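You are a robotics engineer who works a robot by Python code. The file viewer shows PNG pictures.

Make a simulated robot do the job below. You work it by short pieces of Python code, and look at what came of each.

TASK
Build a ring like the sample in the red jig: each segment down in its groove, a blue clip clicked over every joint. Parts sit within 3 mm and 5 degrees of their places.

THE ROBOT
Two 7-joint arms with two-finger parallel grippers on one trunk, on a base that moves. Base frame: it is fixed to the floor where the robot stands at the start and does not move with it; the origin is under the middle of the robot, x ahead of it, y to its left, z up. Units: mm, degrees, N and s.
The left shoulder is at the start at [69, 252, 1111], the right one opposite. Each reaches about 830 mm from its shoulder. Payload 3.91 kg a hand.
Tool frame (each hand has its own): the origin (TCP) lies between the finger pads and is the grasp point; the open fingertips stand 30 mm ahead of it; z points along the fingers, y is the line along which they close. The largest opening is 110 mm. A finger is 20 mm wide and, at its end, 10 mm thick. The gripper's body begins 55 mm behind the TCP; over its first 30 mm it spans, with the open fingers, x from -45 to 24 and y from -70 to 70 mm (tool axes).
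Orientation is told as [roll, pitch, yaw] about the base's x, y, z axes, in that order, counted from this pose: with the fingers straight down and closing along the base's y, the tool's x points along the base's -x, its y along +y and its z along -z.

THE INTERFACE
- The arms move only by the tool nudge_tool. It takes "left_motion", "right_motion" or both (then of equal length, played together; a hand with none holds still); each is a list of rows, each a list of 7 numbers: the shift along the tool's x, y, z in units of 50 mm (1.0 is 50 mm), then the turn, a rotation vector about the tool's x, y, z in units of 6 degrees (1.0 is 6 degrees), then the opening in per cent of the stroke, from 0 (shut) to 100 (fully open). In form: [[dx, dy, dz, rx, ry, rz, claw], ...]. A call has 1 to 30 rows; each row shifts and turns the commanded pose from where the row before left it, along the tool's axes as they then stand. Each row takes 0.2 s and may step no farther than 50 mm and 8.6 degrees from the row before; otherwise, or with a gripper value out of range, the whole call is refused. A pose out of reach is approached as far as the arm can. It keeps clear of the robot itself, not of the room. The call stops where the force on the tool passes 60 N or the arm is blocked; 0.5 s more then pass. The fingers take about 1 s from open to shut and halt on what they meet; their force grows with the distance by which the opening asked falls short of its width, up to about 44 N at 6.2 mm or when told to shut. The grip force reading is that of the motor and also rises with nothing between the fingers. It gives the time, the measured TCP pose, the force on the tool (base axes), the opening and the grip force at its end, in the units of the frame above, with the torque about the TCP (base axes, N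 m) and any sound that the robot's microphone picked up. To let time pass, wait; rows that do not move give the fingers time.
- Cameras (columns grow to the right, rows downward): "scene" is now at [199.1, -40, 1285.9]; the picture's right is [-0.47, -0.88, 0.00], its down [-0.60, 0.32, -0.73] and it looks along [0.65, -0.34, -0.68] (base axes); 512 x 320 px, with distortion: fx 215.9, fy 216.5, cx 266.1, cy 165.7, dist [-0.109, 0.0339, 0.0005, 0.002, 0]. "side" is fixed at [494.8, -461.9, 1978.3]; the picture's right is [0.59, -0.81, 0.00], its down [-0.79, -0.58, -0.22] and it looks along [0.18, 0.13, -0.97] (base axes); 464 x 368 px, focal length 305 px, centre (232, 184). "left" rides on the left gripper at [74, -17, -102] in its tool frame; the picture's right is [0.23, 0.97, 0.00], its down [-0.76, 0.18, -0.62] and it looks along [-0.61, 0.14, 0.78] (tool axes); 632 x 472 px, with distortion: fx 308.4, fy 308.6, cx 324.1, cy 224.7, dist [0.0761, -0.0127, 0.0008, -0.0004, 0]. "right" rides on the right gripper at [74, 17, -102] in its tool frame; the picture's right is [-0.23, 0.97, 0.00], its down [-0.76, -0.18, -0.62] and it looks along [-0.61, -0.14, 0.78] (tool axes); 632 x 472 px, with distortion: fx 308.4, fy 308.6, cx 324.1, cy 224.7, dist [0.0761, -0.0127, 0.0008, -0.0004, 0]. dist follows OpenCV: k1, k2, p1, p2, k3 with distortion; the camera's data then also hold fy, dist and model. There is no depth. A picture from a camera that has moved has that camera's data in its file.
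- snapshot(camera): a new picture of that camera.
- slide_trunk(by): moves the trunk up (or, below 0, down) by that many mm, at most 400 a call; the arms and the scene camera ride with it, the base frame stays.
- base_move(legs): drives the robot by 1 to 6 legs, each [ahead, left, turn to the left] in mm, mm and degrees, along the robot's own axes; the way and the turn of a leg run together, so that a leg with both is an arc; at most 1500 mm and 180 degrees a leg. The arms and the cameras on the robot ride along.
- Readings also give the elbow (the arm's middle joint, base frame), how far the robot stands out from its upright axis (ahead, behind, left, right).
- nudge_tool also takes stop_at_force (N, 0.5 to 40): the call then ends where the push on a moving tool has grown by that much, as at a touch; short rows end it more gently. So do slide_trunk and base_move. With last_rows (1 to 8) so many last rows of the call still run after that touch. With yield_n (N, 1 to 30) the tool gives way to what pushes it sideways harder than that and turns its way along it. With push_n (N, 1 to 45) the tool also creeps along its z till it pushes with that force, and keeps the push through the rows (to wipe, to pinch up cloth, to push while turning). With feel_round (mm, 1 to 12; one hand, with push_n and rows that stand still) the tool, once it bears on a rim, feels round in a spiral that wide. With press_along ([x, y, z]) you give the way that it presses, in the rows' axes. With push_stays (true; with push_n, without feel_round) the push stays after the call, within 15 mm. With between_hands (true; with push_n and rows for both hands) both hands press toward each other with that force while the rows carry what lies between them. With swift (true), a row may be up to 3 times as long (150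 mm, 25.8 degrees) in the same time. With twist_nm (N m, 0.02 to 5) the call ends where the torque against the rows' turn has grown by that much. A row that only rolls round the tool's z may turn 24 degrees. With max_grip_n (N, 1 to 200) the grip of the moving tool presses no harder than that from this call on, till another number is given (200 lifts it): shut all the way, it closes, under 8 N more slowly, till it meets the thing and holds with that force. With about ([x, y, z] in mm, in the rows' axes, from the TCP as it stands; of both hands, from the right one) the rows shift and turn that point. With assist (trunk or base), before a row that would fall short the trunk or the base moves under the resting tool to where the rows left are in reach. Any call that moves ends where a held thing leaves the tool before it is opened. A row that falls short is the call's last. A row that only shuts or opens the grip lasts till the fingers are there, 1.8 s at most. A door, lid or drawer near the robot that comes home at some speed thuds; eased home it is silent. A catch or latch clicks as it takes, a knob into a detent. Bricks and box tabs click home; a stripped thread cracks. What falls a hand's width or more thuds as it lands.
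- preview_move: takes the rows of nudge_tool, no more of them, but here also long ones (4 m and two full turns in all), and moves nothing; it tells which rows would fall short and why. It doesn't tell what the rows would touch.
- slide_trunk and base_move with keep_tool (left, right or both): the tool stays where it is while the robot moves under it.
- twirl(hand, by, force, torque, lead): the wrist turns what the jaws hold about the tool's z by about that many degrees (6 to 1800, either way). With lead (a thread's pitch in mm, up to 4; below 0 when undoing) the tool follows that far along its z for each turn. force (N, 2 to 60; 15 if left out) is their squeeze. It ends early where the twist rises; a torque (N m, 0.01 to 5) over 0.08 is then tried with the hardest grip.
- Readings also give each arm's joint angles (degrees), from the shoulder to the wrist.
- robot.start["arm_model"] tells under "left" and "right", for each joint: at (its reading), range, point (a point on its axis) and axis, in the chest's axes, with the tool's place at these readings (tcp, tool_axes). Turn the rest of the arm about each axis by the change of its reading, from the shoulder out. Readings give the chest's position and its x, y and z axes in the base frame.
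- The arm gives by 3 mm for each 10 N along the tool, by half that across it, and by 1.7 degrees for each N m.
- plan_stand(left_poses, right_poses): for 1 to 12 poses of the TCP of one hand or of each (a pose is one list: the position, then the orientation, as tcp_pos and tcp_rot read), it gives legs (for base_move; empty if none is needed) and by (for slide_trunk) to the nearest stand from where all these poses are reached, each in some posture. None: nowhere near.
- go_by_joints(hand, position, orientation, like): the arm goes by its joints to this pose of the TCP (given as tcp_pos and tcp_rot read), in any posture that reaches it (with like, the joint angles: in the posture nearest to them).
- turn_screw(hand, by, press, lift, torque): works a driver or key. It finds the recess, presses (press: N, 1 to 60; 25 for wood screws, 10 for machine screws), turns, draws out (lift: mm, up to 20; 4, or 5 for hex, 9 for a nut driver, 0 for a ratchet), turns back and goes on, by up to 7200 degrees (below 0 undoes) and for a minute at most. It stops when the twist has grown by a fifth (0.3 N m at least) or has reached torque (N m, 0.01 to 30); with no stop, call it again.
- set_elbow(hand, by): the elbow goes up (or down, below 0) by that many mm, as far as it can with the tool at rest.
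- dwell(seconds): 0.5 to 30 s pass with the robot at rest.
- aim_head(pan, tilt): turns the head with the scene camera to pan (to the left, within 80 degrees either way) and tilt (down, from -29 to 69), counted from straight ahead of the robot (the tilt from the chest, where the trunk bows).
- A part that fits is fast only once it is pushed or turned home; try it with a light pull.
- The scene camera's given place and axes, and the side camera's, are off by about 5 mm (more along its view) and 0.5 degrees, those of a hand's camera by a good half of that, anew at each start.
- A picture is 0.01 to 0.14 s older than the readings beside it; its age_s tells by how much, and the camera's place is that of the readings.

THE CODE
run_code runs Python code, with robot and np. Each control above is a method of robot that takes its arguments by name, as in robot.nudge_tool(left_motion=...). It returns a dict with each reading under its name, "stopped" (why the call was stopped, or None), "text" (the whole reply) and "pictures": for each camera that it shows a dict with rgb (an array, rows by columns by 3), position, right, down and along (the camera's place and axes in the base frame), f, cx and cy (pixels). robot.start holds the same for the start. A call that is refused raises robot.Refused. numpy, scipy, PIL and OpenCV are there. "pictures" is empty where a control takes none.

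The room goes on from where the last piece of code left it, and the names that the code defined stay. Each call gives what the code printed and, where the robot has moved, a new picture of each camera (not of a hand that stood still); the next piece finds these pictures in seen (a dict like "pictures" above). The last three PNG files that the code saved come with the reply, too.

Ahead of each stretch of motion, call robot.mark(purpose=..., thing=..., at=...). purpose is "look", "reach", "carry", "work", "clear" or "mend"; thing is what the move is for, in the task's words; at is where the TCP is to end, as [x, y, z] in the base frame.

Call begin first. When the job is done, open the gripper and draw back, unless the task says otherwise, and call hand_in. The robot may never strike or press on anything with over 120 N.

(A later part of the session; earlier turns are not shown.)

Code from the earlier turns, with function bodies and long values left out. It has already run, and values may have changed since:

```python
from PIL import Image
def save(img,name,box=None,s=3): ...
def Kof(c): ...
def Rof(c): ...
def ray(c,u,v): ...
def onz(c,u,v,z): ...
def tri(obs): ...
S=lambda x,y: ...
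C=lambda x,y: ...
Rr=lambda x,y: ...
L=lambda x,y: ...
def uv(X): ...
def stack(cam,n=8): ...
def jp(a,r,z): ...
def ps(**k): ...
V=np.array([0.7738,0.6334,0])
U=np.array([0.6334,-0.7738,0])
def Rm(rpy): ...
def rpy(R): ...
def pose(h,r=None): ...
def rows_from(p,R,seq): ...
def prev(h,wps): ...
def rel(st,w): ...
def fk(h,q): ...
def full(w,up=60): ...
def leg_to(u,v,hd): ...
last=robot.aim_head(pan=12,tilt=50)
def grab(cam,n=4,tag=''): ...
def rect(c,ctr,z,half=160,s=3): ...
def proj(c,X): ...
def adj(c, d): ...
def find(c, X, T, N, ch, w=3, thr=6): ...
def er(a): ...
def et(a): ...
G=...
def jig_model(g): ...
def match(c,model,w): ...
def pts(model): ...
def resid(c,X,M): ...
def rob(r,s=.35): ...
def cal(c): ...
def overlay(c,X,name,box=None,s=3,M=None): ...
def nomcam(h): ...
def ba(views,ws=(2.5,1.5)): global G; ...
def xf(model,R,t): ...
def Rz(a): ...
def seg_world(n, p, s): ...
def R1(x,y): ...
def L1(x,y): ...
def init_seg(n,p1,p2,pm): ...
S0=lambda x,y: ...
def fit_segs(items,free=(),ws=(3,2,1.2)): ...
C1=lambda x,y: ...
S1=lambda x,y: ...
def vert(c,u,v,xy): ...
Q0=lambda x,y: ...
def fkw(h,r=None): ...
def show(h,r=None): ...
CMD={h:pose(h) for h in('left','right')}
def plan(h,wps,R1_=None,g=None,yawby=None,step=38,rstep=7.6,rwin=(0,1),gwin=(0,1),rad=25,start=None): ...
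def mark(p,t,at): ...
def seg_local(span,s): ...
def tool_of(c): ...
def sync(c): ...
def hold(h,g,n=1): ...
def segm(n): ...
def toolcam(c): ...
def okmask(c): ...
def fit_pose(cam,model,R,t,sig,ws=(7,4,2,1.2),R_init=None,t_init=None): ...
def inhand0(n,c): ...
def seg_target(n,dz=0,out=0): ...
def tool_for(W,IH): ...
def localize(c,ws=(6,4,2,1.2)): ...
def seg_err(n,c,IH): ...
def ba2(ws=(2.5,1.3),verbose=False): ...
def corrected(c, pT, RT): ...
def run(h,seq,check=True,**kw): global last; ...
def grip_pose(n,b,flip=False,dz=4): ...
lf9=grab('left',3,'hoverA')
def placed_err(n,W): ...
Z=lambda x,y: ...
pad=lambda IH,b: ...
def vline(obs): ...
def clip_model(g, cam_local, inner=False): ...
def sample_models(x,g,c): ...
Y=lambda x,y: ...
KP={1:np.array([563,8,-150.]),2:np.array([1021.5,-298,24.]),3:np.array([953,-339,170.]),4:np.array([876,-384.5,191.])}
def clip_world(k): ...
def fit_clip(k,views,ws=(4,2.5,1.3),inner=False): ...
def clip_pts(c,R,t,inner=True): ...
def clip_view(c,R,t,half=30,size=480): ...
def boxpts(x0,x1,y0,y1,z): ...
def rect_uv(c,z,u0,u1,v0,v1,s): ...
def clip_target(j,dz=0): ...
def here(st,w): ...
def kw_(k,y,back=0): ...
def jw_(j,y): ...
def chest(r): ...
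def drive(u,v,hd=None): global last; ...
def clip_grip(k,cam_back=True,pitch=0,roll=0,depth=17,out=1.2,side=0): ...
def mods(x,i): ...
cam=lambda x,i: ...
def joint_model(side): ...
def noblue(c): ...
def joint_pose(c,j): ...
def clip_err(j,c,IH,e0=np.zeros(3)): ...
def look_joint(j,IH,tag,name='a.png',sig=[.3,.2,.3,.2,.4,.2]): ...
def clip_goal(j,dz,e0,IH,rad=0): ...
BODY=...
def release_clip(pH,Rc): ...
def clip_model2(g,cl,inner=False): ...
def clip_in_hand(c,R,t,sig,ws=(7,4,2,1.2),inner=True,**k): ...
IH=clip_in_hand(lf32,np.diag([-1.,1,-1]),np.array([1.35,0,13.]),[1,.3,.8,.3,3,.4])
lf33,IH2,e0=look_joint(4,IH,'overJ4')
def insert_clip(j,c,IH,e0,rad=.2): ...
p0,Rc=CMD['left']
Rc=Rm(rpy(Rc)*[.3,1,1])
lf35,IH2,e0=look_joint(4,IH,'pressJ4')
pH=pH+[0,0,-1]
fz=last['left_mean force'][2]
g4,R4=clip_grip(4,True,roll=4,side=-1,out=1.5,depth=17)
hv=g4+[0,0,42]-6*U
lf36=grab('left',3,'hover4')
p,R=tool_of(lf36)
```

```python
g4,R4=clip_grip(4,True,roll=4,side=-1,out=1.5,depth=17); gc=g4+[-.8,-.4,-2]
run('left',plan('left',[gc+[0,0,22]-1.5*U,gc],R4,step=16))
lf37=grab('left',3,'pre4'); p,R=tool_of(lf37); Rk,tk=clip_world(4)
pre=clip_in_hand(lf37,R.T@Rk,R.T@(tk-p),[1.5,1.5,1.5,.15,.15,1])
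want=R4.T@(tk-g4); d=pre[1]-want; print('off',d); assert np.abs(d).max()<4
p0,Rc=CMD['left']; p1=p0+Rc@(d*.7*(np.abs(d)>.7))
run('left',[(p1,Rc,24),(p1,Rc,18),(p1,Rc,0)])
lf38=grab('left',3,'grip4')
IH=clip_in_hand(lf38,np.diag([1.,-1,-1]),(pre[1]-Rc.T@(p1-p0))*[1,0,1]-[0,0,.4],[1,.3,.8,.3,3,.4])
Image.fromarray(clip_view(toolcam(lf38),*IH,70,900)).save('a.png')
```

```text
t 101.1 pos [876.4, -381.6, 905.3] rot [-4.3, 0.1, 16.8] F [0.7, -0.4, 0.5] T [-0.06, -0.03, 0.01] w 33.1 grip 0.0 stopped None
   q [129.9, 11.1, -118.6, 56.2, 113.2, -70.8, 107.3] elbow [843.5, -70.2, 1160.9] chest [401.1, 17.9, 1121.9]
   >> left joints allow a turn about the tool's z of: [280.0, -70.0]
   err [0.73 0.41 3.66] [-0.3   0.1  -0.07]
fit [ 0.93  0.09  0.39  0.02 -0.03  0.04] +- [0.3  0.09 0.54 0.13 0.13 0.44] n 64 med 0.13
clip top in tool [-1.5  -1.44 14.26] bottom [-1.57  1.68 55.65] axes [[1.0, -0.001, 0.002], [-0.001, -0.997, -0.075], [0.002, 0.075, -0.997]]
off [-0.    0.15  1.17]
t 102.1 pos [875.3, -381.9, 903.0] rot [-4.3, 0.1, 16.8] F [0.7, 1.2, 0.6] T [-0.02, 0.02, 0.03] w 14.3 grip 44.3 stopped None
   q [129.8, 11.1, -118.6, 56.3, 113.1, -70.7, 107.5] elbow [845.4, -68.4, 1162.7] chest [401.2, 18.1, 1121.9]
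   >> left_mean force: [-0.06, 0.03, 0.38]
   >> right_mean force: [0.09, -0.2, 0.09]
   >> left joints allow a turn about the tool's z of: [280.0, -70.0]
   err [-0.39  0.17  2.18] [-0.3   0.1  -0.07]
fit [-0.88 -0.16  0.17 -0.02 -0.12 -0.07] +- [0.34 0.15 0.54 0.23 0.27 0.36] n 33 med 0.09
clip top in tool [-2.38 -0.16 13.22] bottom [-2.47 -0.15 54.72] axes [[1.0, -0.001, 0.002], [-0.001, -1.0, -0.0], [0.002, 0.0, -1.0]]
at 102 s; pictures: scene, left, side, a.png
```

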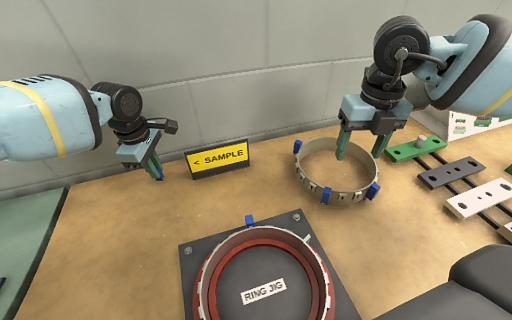

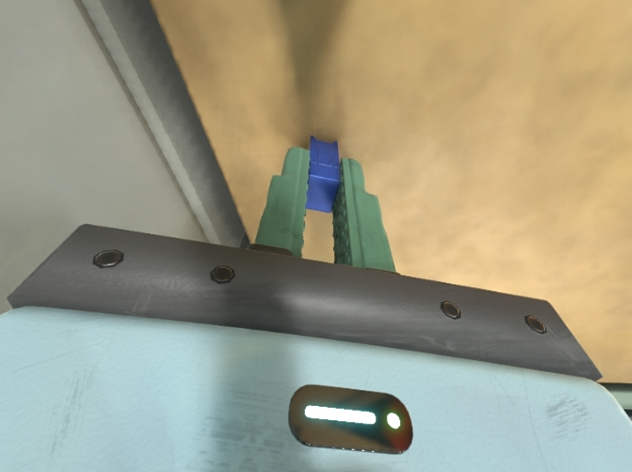

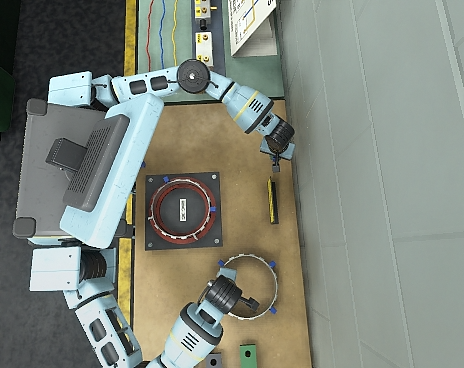

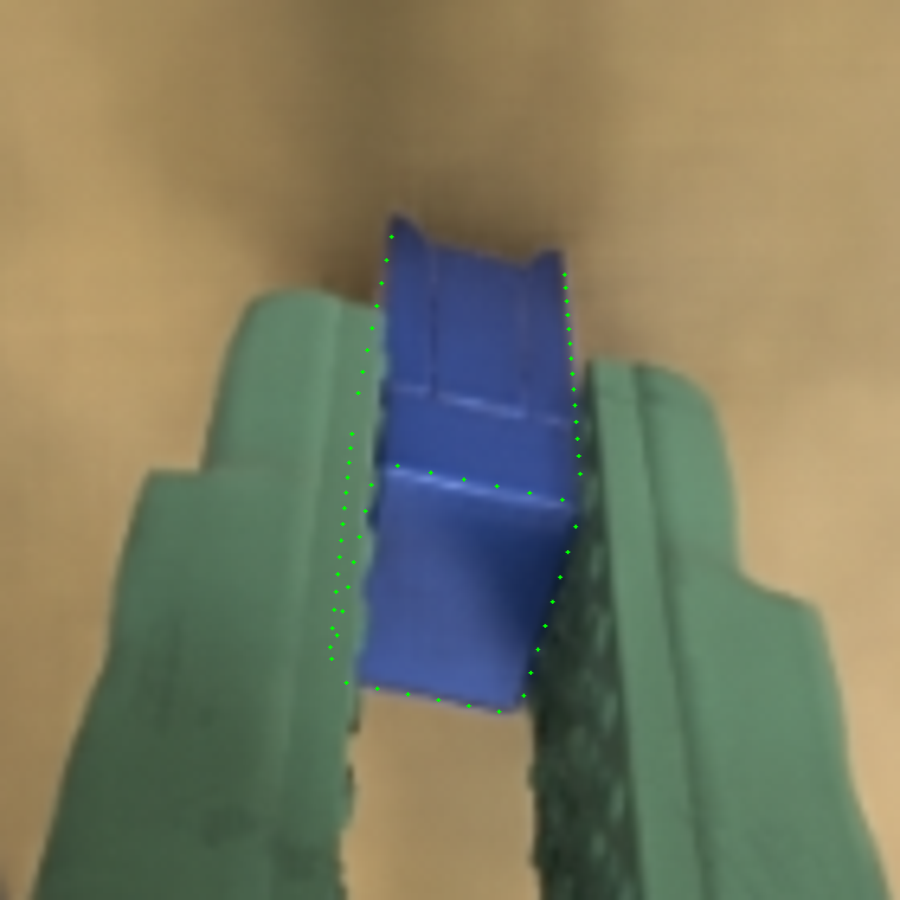

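```python
pT,RT=tool_for(clip_target(2),IH); print(pT,rpy(RT))
mark('carry','blue clip',pT)
p0=CMD['left'][0]
up=p0-12*U;up[2]=975; w=p0-130*U-15*V;w[2]=1005
run('left',plan('left',[up,w],Rm([0,0,-8]),step=36,rwin=(.4,1),rad=35))
drive(0,235)
ov=pT.copy();ov[2]=1003
run('left',plan('left',[ov,pT+[0,0,35]],RT,step=36,rwin=(0,.8),rad=30))
lf39,IH2,e0=look_joint(2,IH,'overJ2')
```

```text
[ 419.01 -153.63  935.71] [ -0.02   0.12 -35.68]
t 104.0 pos [779.4, -290.5, 1006.0] rot [-0.3, -0.2, -8.1] F [0.1, -0.3, -0.3] T [-0.01, 0.01, 0.02] w 14.3 grip 43.8 stopped None
   q [146.0, 22.2, -113.6, 91.3, 115.1, -77.8, 104.1] elbow [867.7, 1.5, 1249.7] chest [401.4, 18.0, 1121.8]
   >> left joints allow a turn about the tool's z of: [280.0, -80.0]
   err [-2.34  0.47  1.  ] [-0.3 -0.2 -0.1]
[-188.90288874999933, -88.7562486358305, 0.0]
t 106.0 pos [588.7, -200.4, 1005.6] rot [-0.3, -0.2, -8.1] F [-1.0, -0.4, 0.0] T [0.01, 0.0, -0.01] w 14.3 grip 43.8 stopped None
   q [146.0, 22.2, -113.6, 91.3, 115.1, -77.8, 104.2] elbow [678.7, 92.1, 1245.6] chest [211.7, 108.2, 1122.6]
[182.6, 150.3, -51.1] [ -0.64 236.5  -51.1 ] [ 591.08 -200.71 1005.  ] [-0.    0.   -8.11]
t 107.8 pos [417.4, -153.9, 971.0] rot [-0.3, -0.2, -35.6] F [0.6, -0.6, 0.5] T [-0.02, -0.01, -0.01] w 14.3 grip 44.0 stopped None
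   q [145.6, 11.5, -107.4, 111.9, 111.0, -70.3, 108.3] elbow [639.5, 42.7, 1251.3] chest [212.0, 108.0, 1122.1]
   >> left joints allow a turn about the tool's z of: [280.0, -80.0]
   err [-1.61 -0.27  0.29] [-0.28 -0.32  0.08]
fit [ 0.06  0.04 -0.01 -0.02  0.08 -0.01] +- [0.16 0.13 0.25 0.18 0.22 0.2 ] n 29 med 0.15
clip top in tool [-2.32 -0.13 13.21] bottom [-2.34 -0.09 54.71] axes [[1.0, -0.001, 0.001], [-0.001, -1.0, -0.001], [0.001, 0.001, -1.0]]
loc [-0.56 -1.43  1.55  0.05  0.09  0.01] 172 0.11
fit [ 0.16 -0.24  0.05  0.01 -0.01 -0.16] +- [0.36 0.29 0.38 0.15 0.15 0.29] n 37 med 0.09
fit [-0.32  0.06 -0.01 -0.02  0.    0.26] +- [0.24 0.22 0.38 0.15 0.15 0.2 ] n 66 med 0.08
ears (rad,tan,up) [array([-0.27,  0.11,  0.05]), array([ 0.29,  0.14, -0.01])]
clip top err (rad,tan,up) [ 1.33  0.83 35.62] bottom [ 1.24  1.02 35.62] rot [0.26 0.13 0.1 ]
at 108 s; pictures: scene, right, left, side, a.png
```

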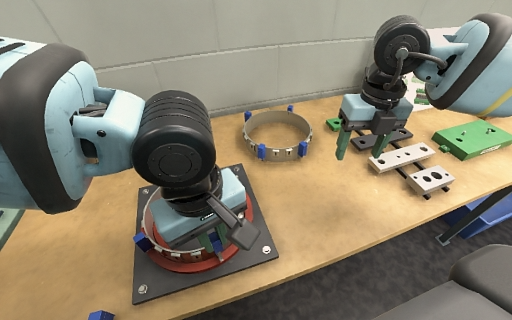

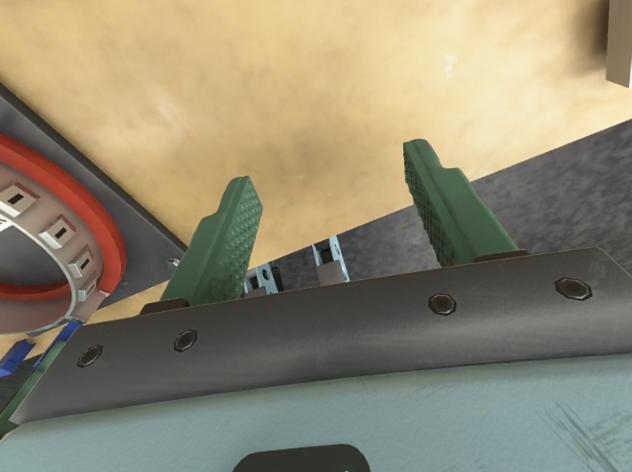

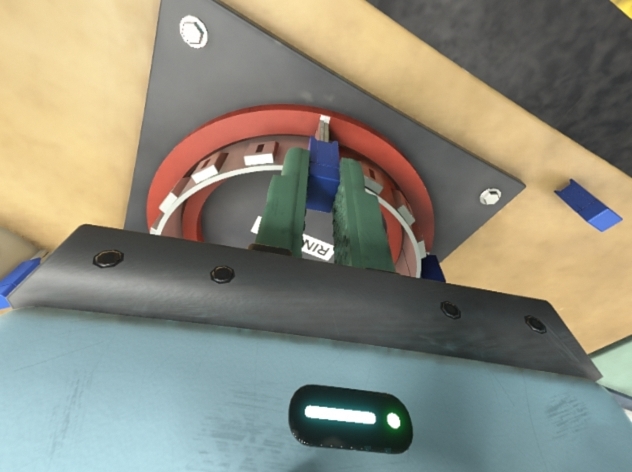

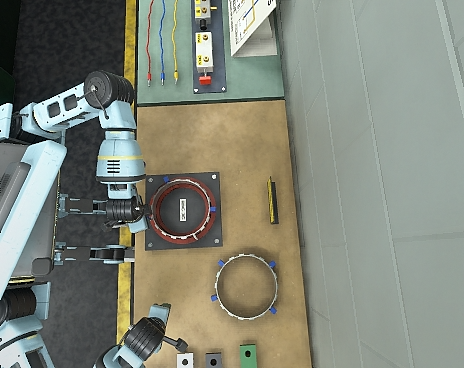

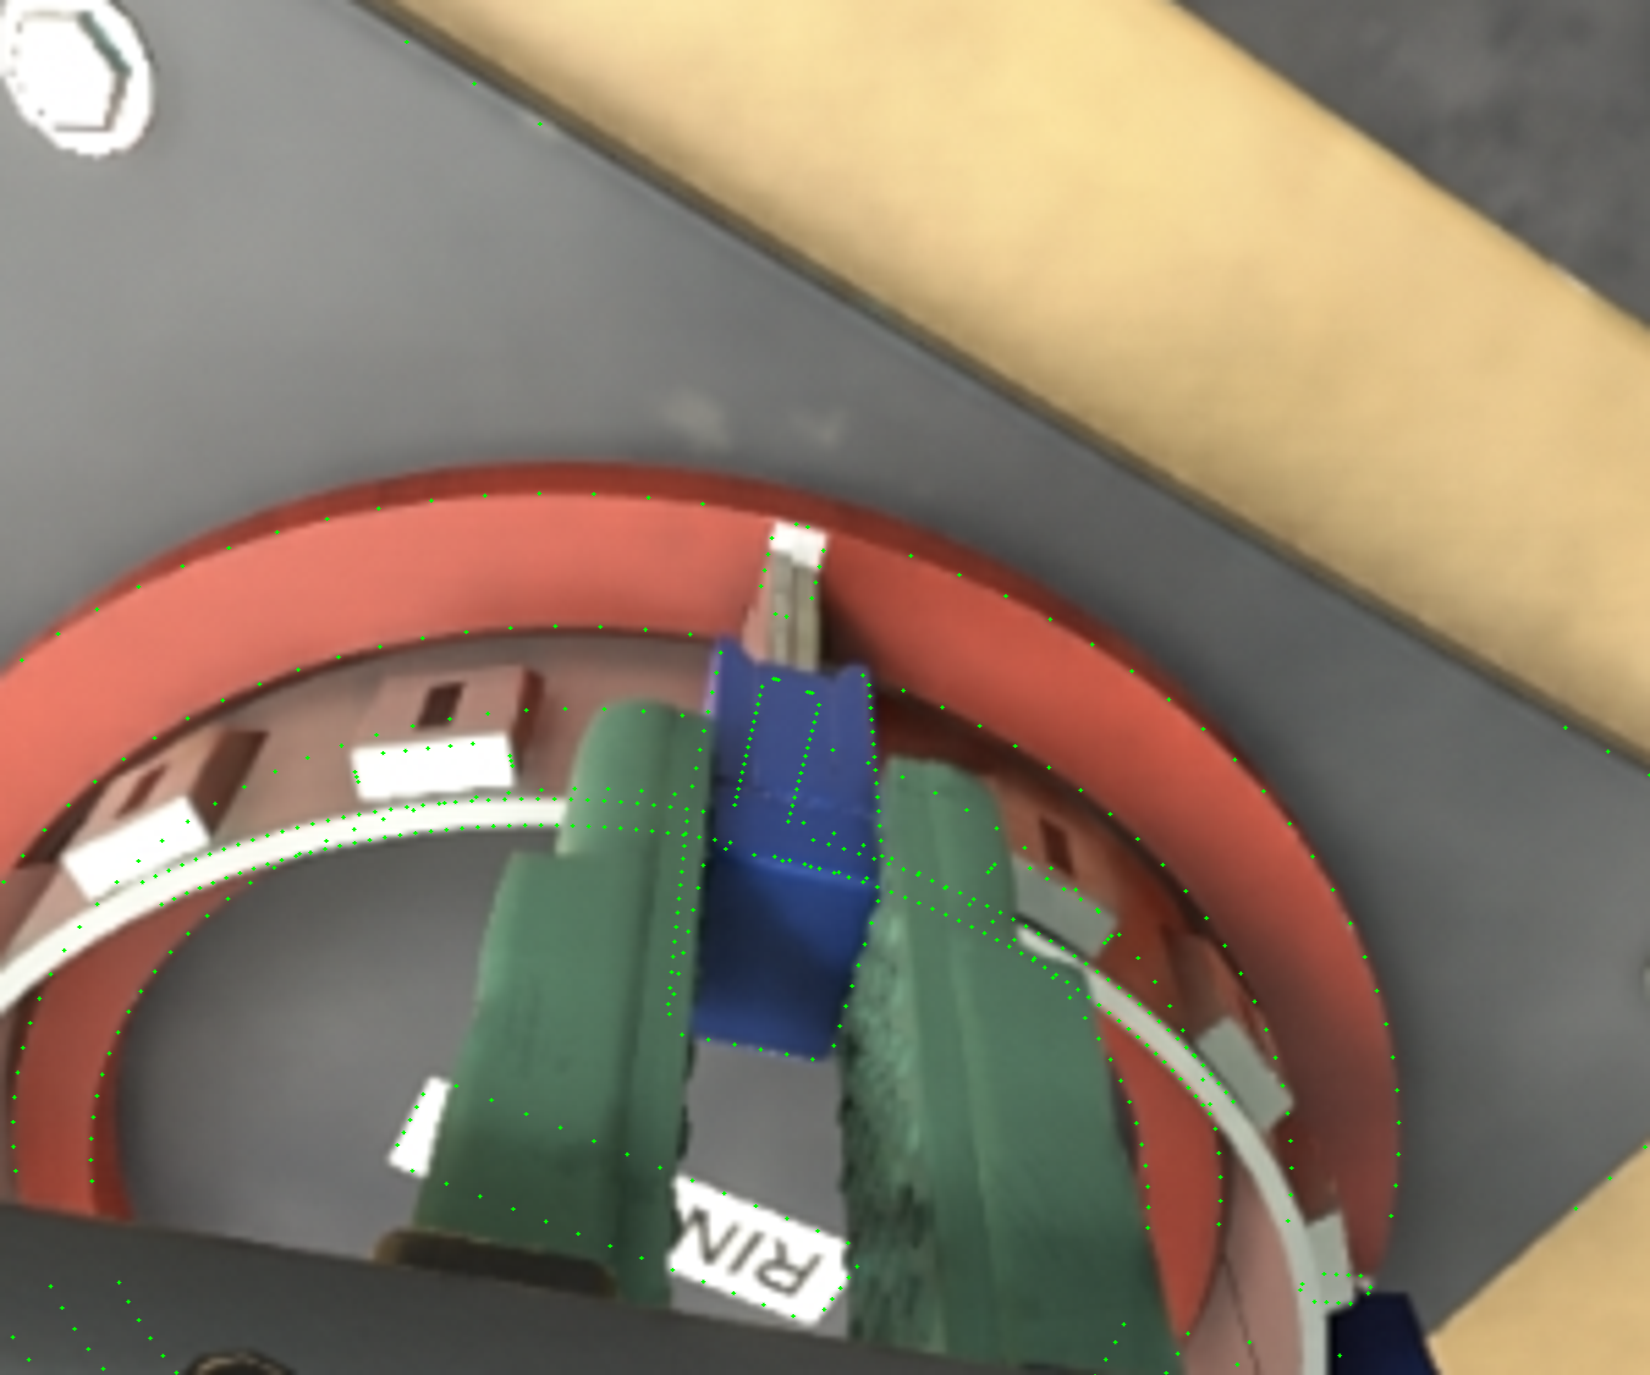

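```python
def insert_clip(j,c,IH,e0,rad=.3,gain=.75):
    pc,Rc=corrected(c,*clip_goal(j,0,e0,IH,rad)); p0,Ra=CMD['left']; pc[:2]=p0[:2]+gain*(pc-p0)[:2]; Rc=Rm((rpy(Ra)+rpy(Rc))/2); print(pc-p0)
    mark('work','blue clip',pc); z0=p0[2]-pc[2]
    zs=[z0-1.5,(z0-1.5+27)/2,27,24,20,16,12,8,4,1,-1.5,-3.8]
    run('left',[(pc+[0,0,z],Rc,0) for z in zs],stop_at_force=12); return pc,Rc
pH,Rc=insert_clip(2,lf39,IH,e0)
lf40,IH2,e0=look_joint(2,IH,'inJ2')
```

```text
[  0.97   0.05 -35.62]
t 111.0 pos [418.6, -154.4, 935.9] rot [0.1, 0.0, -35.7] F [0.6, 0.4, 0.5] T [0.06, 0.0, -0.01] w 14.2 grip 43.5 stopped stopped in row 12 (left hand): the force on the tool changed by as much as was asked; the commanded pose now lies on the row's line, as far along as the tool got
   q [142.7, 10.2, -110.9, 112.1, 107.2, -67.1, 109.5] elbow [637.0, 31.5, 1237.2] chest [211.9, 108.2, 1122.4]
   >> left joints allow a turn about the tool's z of: [280.0, -90.0]
   >> heard: snap
   >> stopped in row 12 (left hand): the force on the tool changed by as much as was asked; the commanded pose now lies on the row's line, as far along as the tool got
fit [ 0.04  0.1  -0.04 -0.04  0.03  0.01] +- [0.16 0.13 0.25 0.18 0.21 0.2 ] n 27 med 0.05
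clip top in tool [-2.34 -0.06 13.18] bottom [-2.41 -0.02 54.68] axes [[1.0, -0.001, 0.002], [-0.001, -1.0, -0.001], [0.002, 0.001, -1.0]]
loc [ 0.71 -0.16 -0.11 -0.03  0.09 -0.01] 108 0.11
fit [ 0.14 -0.46  0.06  0.   -0.01 -0.07] +- [0.39 0.29 0.37 0.15 0.15 0.29] n 34 med 0.06
fit [-0.59 -0.95  0.05 -0.03  0.01  0.26] +- [0.26 0.23 0.37 0.15 0.15 0.2 ] n 58 med 0.07
ears (rad,tan,up) [array([-0.38,  0.29,  0.06]), array([-0.07,  1.12,  0.05])]
clip top err (rad,tan,up) [ 0.15  0.25 -0.03] bottom [ 0.09  0.16 -0.03] rot [-0.13  0.09  0.18]
at 111 s; pictures: scene, left, side, a.png
```

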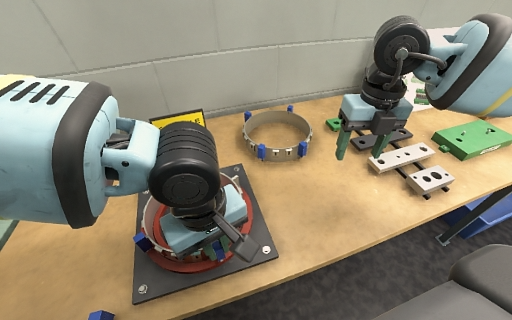

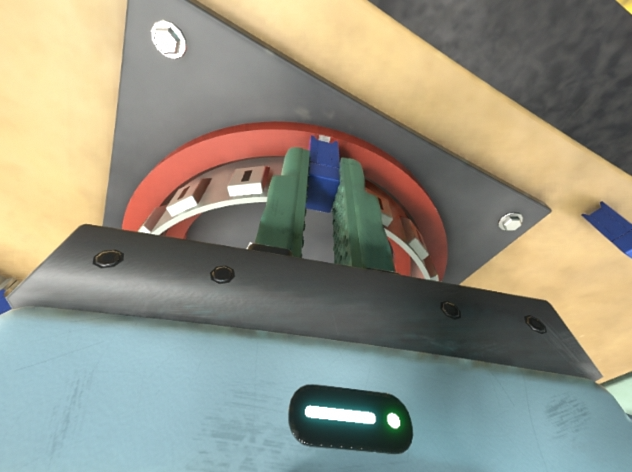

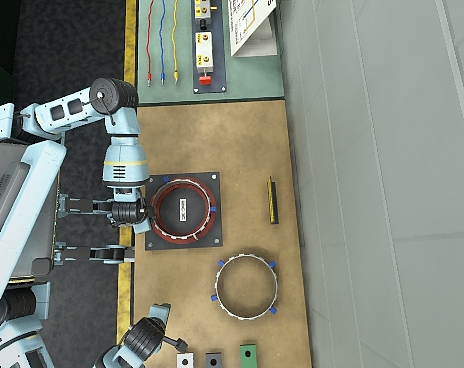

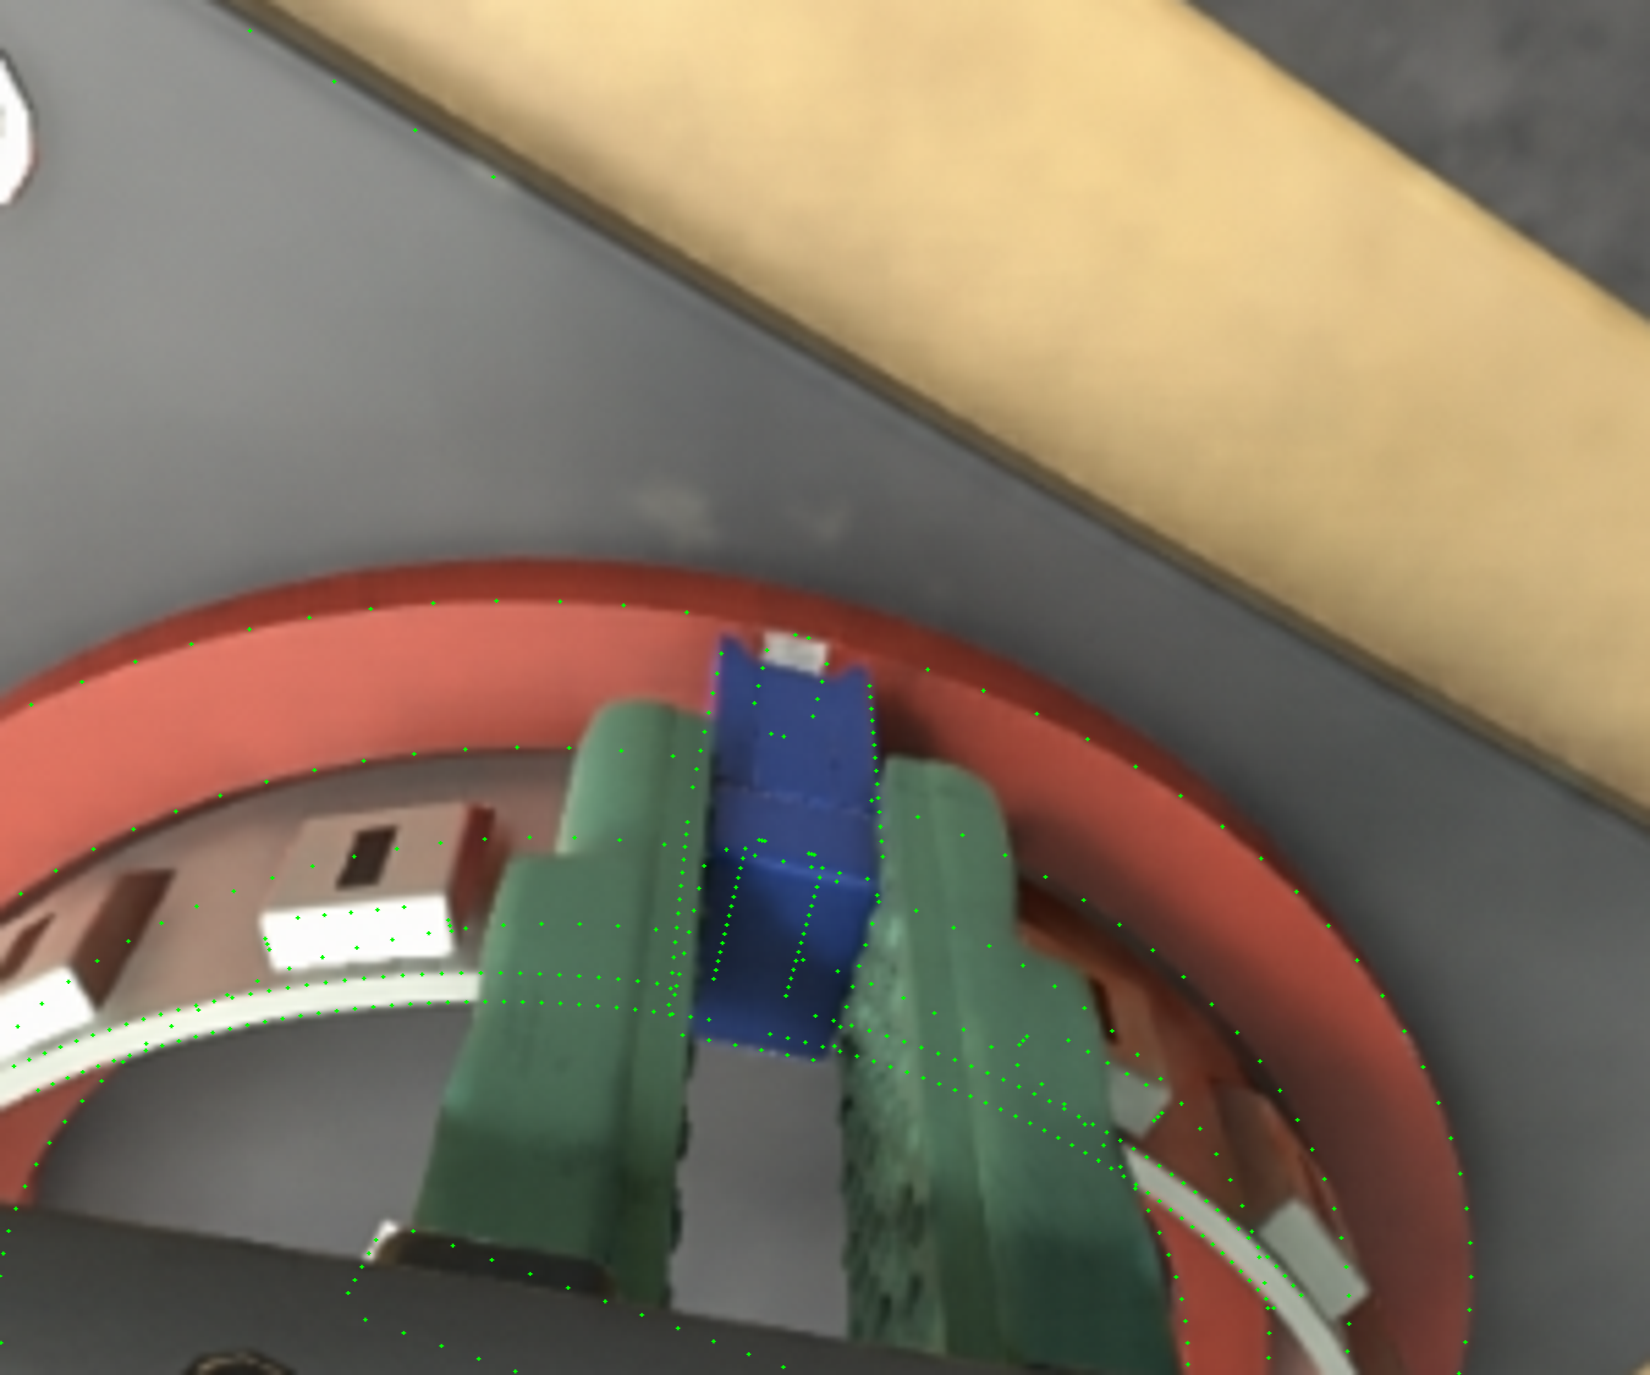

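```python
pH,Rc=CMD['left']; print(pH)
run('left',[(pH+[0,0,2.3],Rc,0)]*3)
fz=last['left_mean force'][2]; assert fz<-1.5,fz
release_clip(pH,Rc)
lf39.pop('ok'); fit_clip(1,[lf39,lf9],ws=(5,3,1.3),inner=True)
g1,R1g=clip_grip(1,False,out=1.5,depth=17); print(g1,rpy(R1g))
mark('reach','blue clip',g1)
hv=g1+[0,0,42]
run('left',plan('left',[pH+[0,0,50]+25*V,hv-25*V+[0,0,30],hv],R1g,g=34,rwin=(0,.9),rad=50))
lf41=grab('left',3,'hover1'); fit_clip(1,[lf41],ws=(6,4,2,1.3),inner=True)
p,R=tool_of(lf41); print(p-CMD['left'][0],fkw('left')[0]-CMD['left'][0])
Image.fromarray(clip_view(cal(lf41),*clip_world(1),50,900)).save('a.png')
```

```text
[ 419.97 -153.58  935.85]
t 111.8 pos [419.7, -153.4, 935.8] rot [0.2, 0.1, -35.7] F [-1.1, 0.1, -2.3] T [0.16, 0.01, -0.07] w 14.2 grip 44.6 stopped None
   q [142.7, 10.4, -110.8, 112.1, 107.5, -67.4, 109.1] elbow [636.3, 35.5, 1238.0] chest [211.9, 108.0, 1122.4]
   >> left_mean force: [-0.96, -0.2, -3.1]
   >> right_mean force: [0.05, -0.17, -0.11]
   >> left joints allow a turn about the tool's z of: [280.0, -80.0]
   err [-0.27  0.18 -2.35] [ 0.09 -0.13  0.03]
t 113.7 pos [418.7, -154.3, 973.4] rot [0.0, 0.0, -35.6] F [-0.7, -0.3, -1.0] T [-0.01, 0.01, -0.01] w 27.2 grip 0.1 stopped None
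   q [145.4, 11.7, -107.0, 111.6, 111.2, -71.2, 107.8] elbow [637.5, 44.0, 1251.3] chest [211.9, 108.1, 1122.4]
   >> left joints allow a turn about the tool's z of: [280.0, -80.0]
   err [-1.27 -0.72 -0.45] [-0.11 -0.23  0.13]
clip 1 [ 559.6    10.01 -144.87] [346.71 439.36 890.69] +- [0.15 0.09 0.39] [64, 53]
[558.38   9.15 903.69] [   0.      0.   -144.87]
t 117.3 pos [558.0, 8.8, 943.4] rot [0.0, -0.1, -144.9] F [0.2, 0.6, 0.8] T [-0.02, -0.01, 0.02] w 33.1 grip 0.1 stopped None
   q [137.4, 54.1, -105.4, 138.9, 97.0, -81.6, -11.0] elbow [744.6, 249.1, 1175.2] chest [212.1, 108.3, 1122.6]
   >> left joints allow a turn about the tool's z of: [160.0, -180.0]
   err [-0.38 -0.35 -2.29] [ 0.   -0.1  -0.03]
clip 1 [ 559.77   10.91 -143.56] [346.11 440.06 890.69] +- [0.12 0.12 0.68] [58]
[-0.79 -0.19 -2.53] [-1.3  -1.29 -0.9 ]
at 117 s; pictures: scene, left, side, a.png
```

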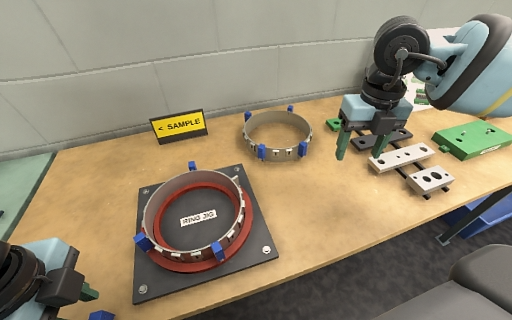

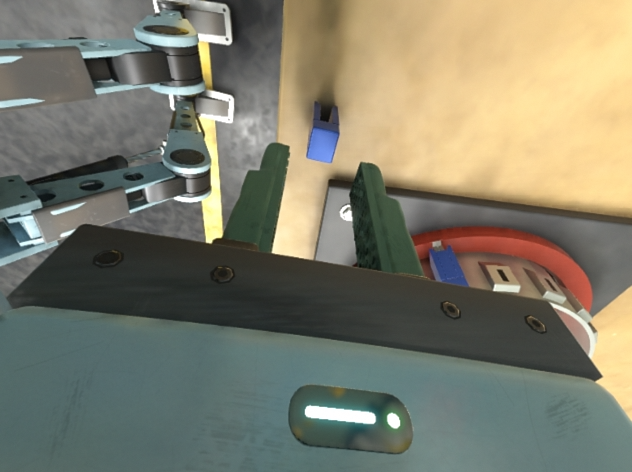

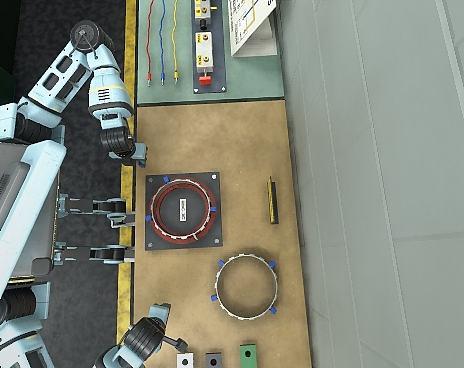

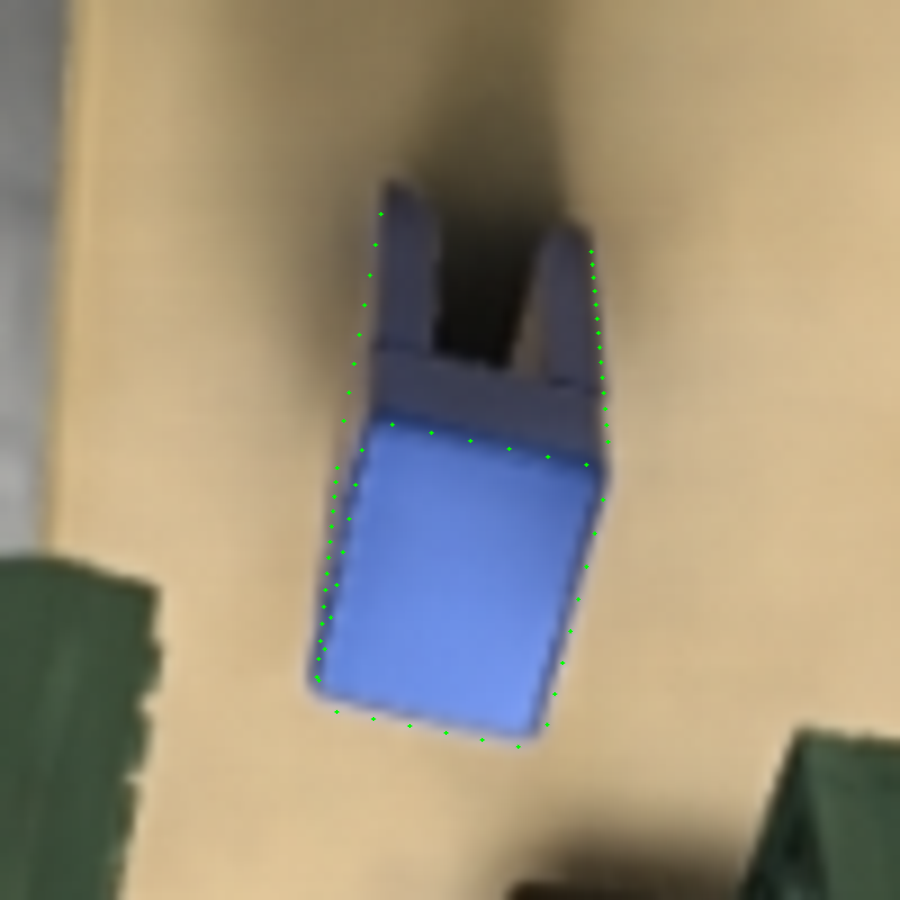

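```python
KP[1]=np.array([559.6,10.2,-144.4])
g1,R1g=clip_grip(1,False,out=1.6,depth=17); gc=g1+[.6,.4,.6]
run('left',plan('left',[gc],R1g,step=16))
lf42=grab('left',3,'pre1'); p,R=tool_of(lf42); Rk,tk=clip_world(1)
pre=clip_in_hand(lf42,R.T@Rk,R.T@(tk-p),[1.5,1.5,1.5,.15,.15,1],inner=False)
want=R1g.T@(tk-g1); d=pre[1]-want; print('off',d); assert np.abs(d).max()<4
p0,Rc=CMD['left']; p1=p0+Rc@(d*.7*(np.abs(d)>.7))
run('left',[(p1,Rc,24),(p1,Rc,0)])
lf43=grab('left',3,'grip1')
IH=clip_in_hand(lf43,np.diag([-1.,1,-1]),(pre[1]-Rc.T@(p1-p0))*[1,0,1],[1,.3,.8,.3,.5,.4],inner=False)
Image.fromarray(np.hstack([clip_view(toolcam(lf42),*pre,70,900),clip_view(toolcam(lf43),*IH,70,900)])).save('a.png')
```

```text
t 118.5 pos [556.6, 9.6, 901.0] rot [0.5, -0.3, -144.3] F [-0.2, -0.6, -0.8] T [-0.04, 0.01, 0.04] w 33.1 grip 0.2 stopped None
   q [133.3, 53.5, -110.3, 139.4, 88.7, -77.6, -8.6] elbow [751.3, 241.6, 1155.0] chest [211.9, 108.1, 1122.1]
   >> left joints allow a turn about the tool's z of: [160.0, -180.0]
   err [-2.3  -0.07 -3.29] [ 0.5 -0.3  0.1]
fit [-0.96  1.19  0.14 -0.08  0.01  0.52] +- [0.33 0.14 0.58 0.14 0.15 0.55] n 41 med 0.14
clip top in tool [ 3.13  0.64 11.73] bottom [ 3.23  0.41 53.23] axes [[-1.0, -0.01, -0.003], [-0.01, 1.0, 0.006], [0.002, 0.006, -1.0]]
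off [ 1.53  0.64 -1.27]
t 119.2 pos [557.9, 9.6, 902.9] rot [0.5, -0.3, -144.3] F [-0.5, 0.5, 0.1] T [-0.01, -0.01, 0.01] w 14.3 grip 43.8 stopped None
   q [133.4, 53.9, -110.2, 139.4, 88.9, -77.8, -9.0] elbow [749.9, 244.7, 1155.7] chest [212.8, 109.7, 1122.8]
   >> left joints allow a turn about the tool's z of: [160.0, -180.0]
   err [-1.87 -0.69 -2.28] [ 0.5 -0.3  0.1]
fit [-0.32 -0.1   0.11 -0.18  0.13  0.03] +- [0.38 0.15 0.55 0.23 0.33 0.37] n 34 med 0.07
clip top in tool [ 1.73 -0.1  12.73] bottom [ 1.83  0.03 54.23] axes [[-1.0, -0.001, -0.002], [-0.001, 1.0, -0.003], [0.002, -0.003, -1.0]]
at 119 s; pictures: scene, left, side, a.png
```

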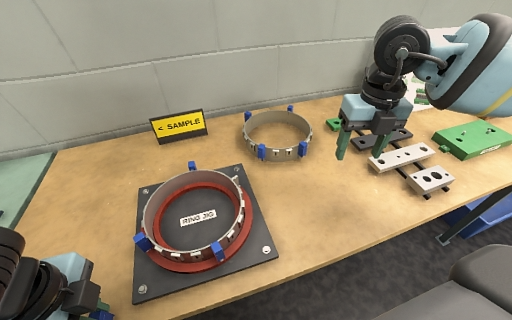

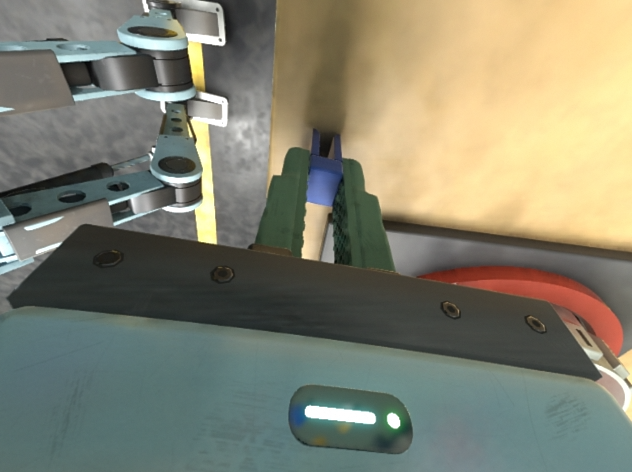

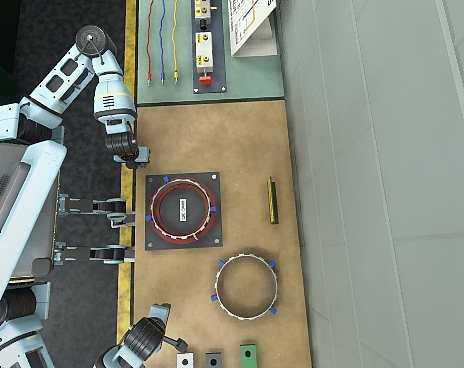

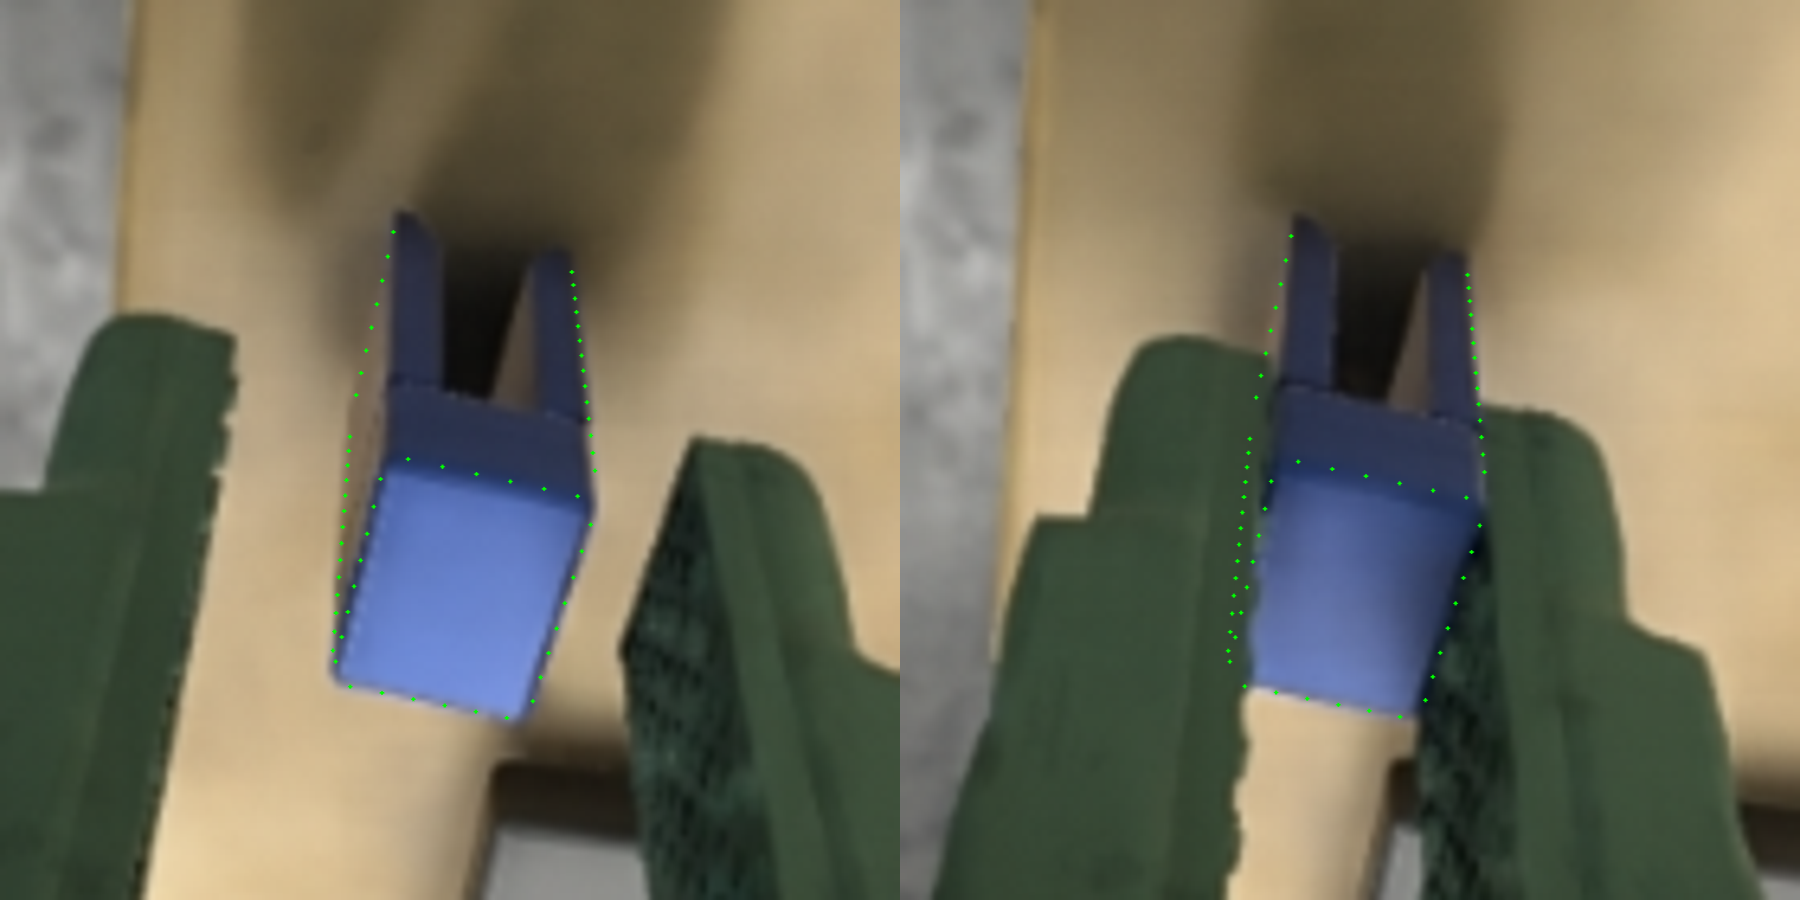

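```python
pT,RT=tool_for(clip_target(3),IH); print(pT,rpy(RT))
mark('carry','blue clip',pT)
p0=CMD['left'][0]
up=p0.copy();up[2]=1003; ov=pT.copy();ov[2]=1003
run('left',plan('left',[up,ov,pT+[.8,0,36]],RT,step=36,rwin=(.15,.85),rad=35))
lf44,IH2,e0=look_joint(3,IH,'overJ3')
```

```text
[ 464.   -327.49  935.22] [  -0.18   -0.13 -115.58]
t 122.5 pos [464.6, -328.1, 970.5] rot [0.2, -0.3, -115.3] F [-0.3, 0.1, -0.1] T [0.01, 0.0, 0.0] w 14.3 grip 43.9 stopped None
   q [132.6, -6.4, -103.2, 60.2, 109.0, -83.9, -0.3] elbow [570.9, -36.1, 1181.3] chest [213.5, 108.6, 1120.5]
   >> left joints allow a turn about the tool's z of: [170.0, -170.0]
   err [-0.2  -0.61 -0.72] [ 0.38 -0.17  0.28]
fit [ 0.03 -0.12  0.01  0.02  0.19  0.03] +- [0.16 0.11 0.25 0.17 0.23 0.19] n 42 med 0.25
clip top in tool [ 1.76 -0.22 12.74] bottom [ 2.   -0.11 54.24] axes [[-1.0, -0.001, -0.006], [-0.001, 1.0, -0.003], [0.006, -0.003, -1.0]]
loc [ 0.16 -0.23 -0.78 -0.02  0.12 -0.07] 96 0.14
fit [0.36 0.28 0.09 0.   0.03 0.13] +- [0.13 0.13 0.37 0.15 0.15 0.13] n 78 med 0.1
fit [-0.95 -0.35  0.15 -0.   -0.01  0.18] +- [0.09 0.16 0.38 0.15 0.15 0.13] n 102 med 0.09
ears (rad,tan,up) [array([-0.41,  0.21,  0.09]), array([ 0.72, -0.7 ,  0.15])]
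clip top err (rad,tan,up) [ 0.58  1.37 35.58] bottom [ 0.65  1.54 35.58] rot [ 0.25 -0.1   0.25]
at 122 s; pictures: scene, left, side, a.png
```

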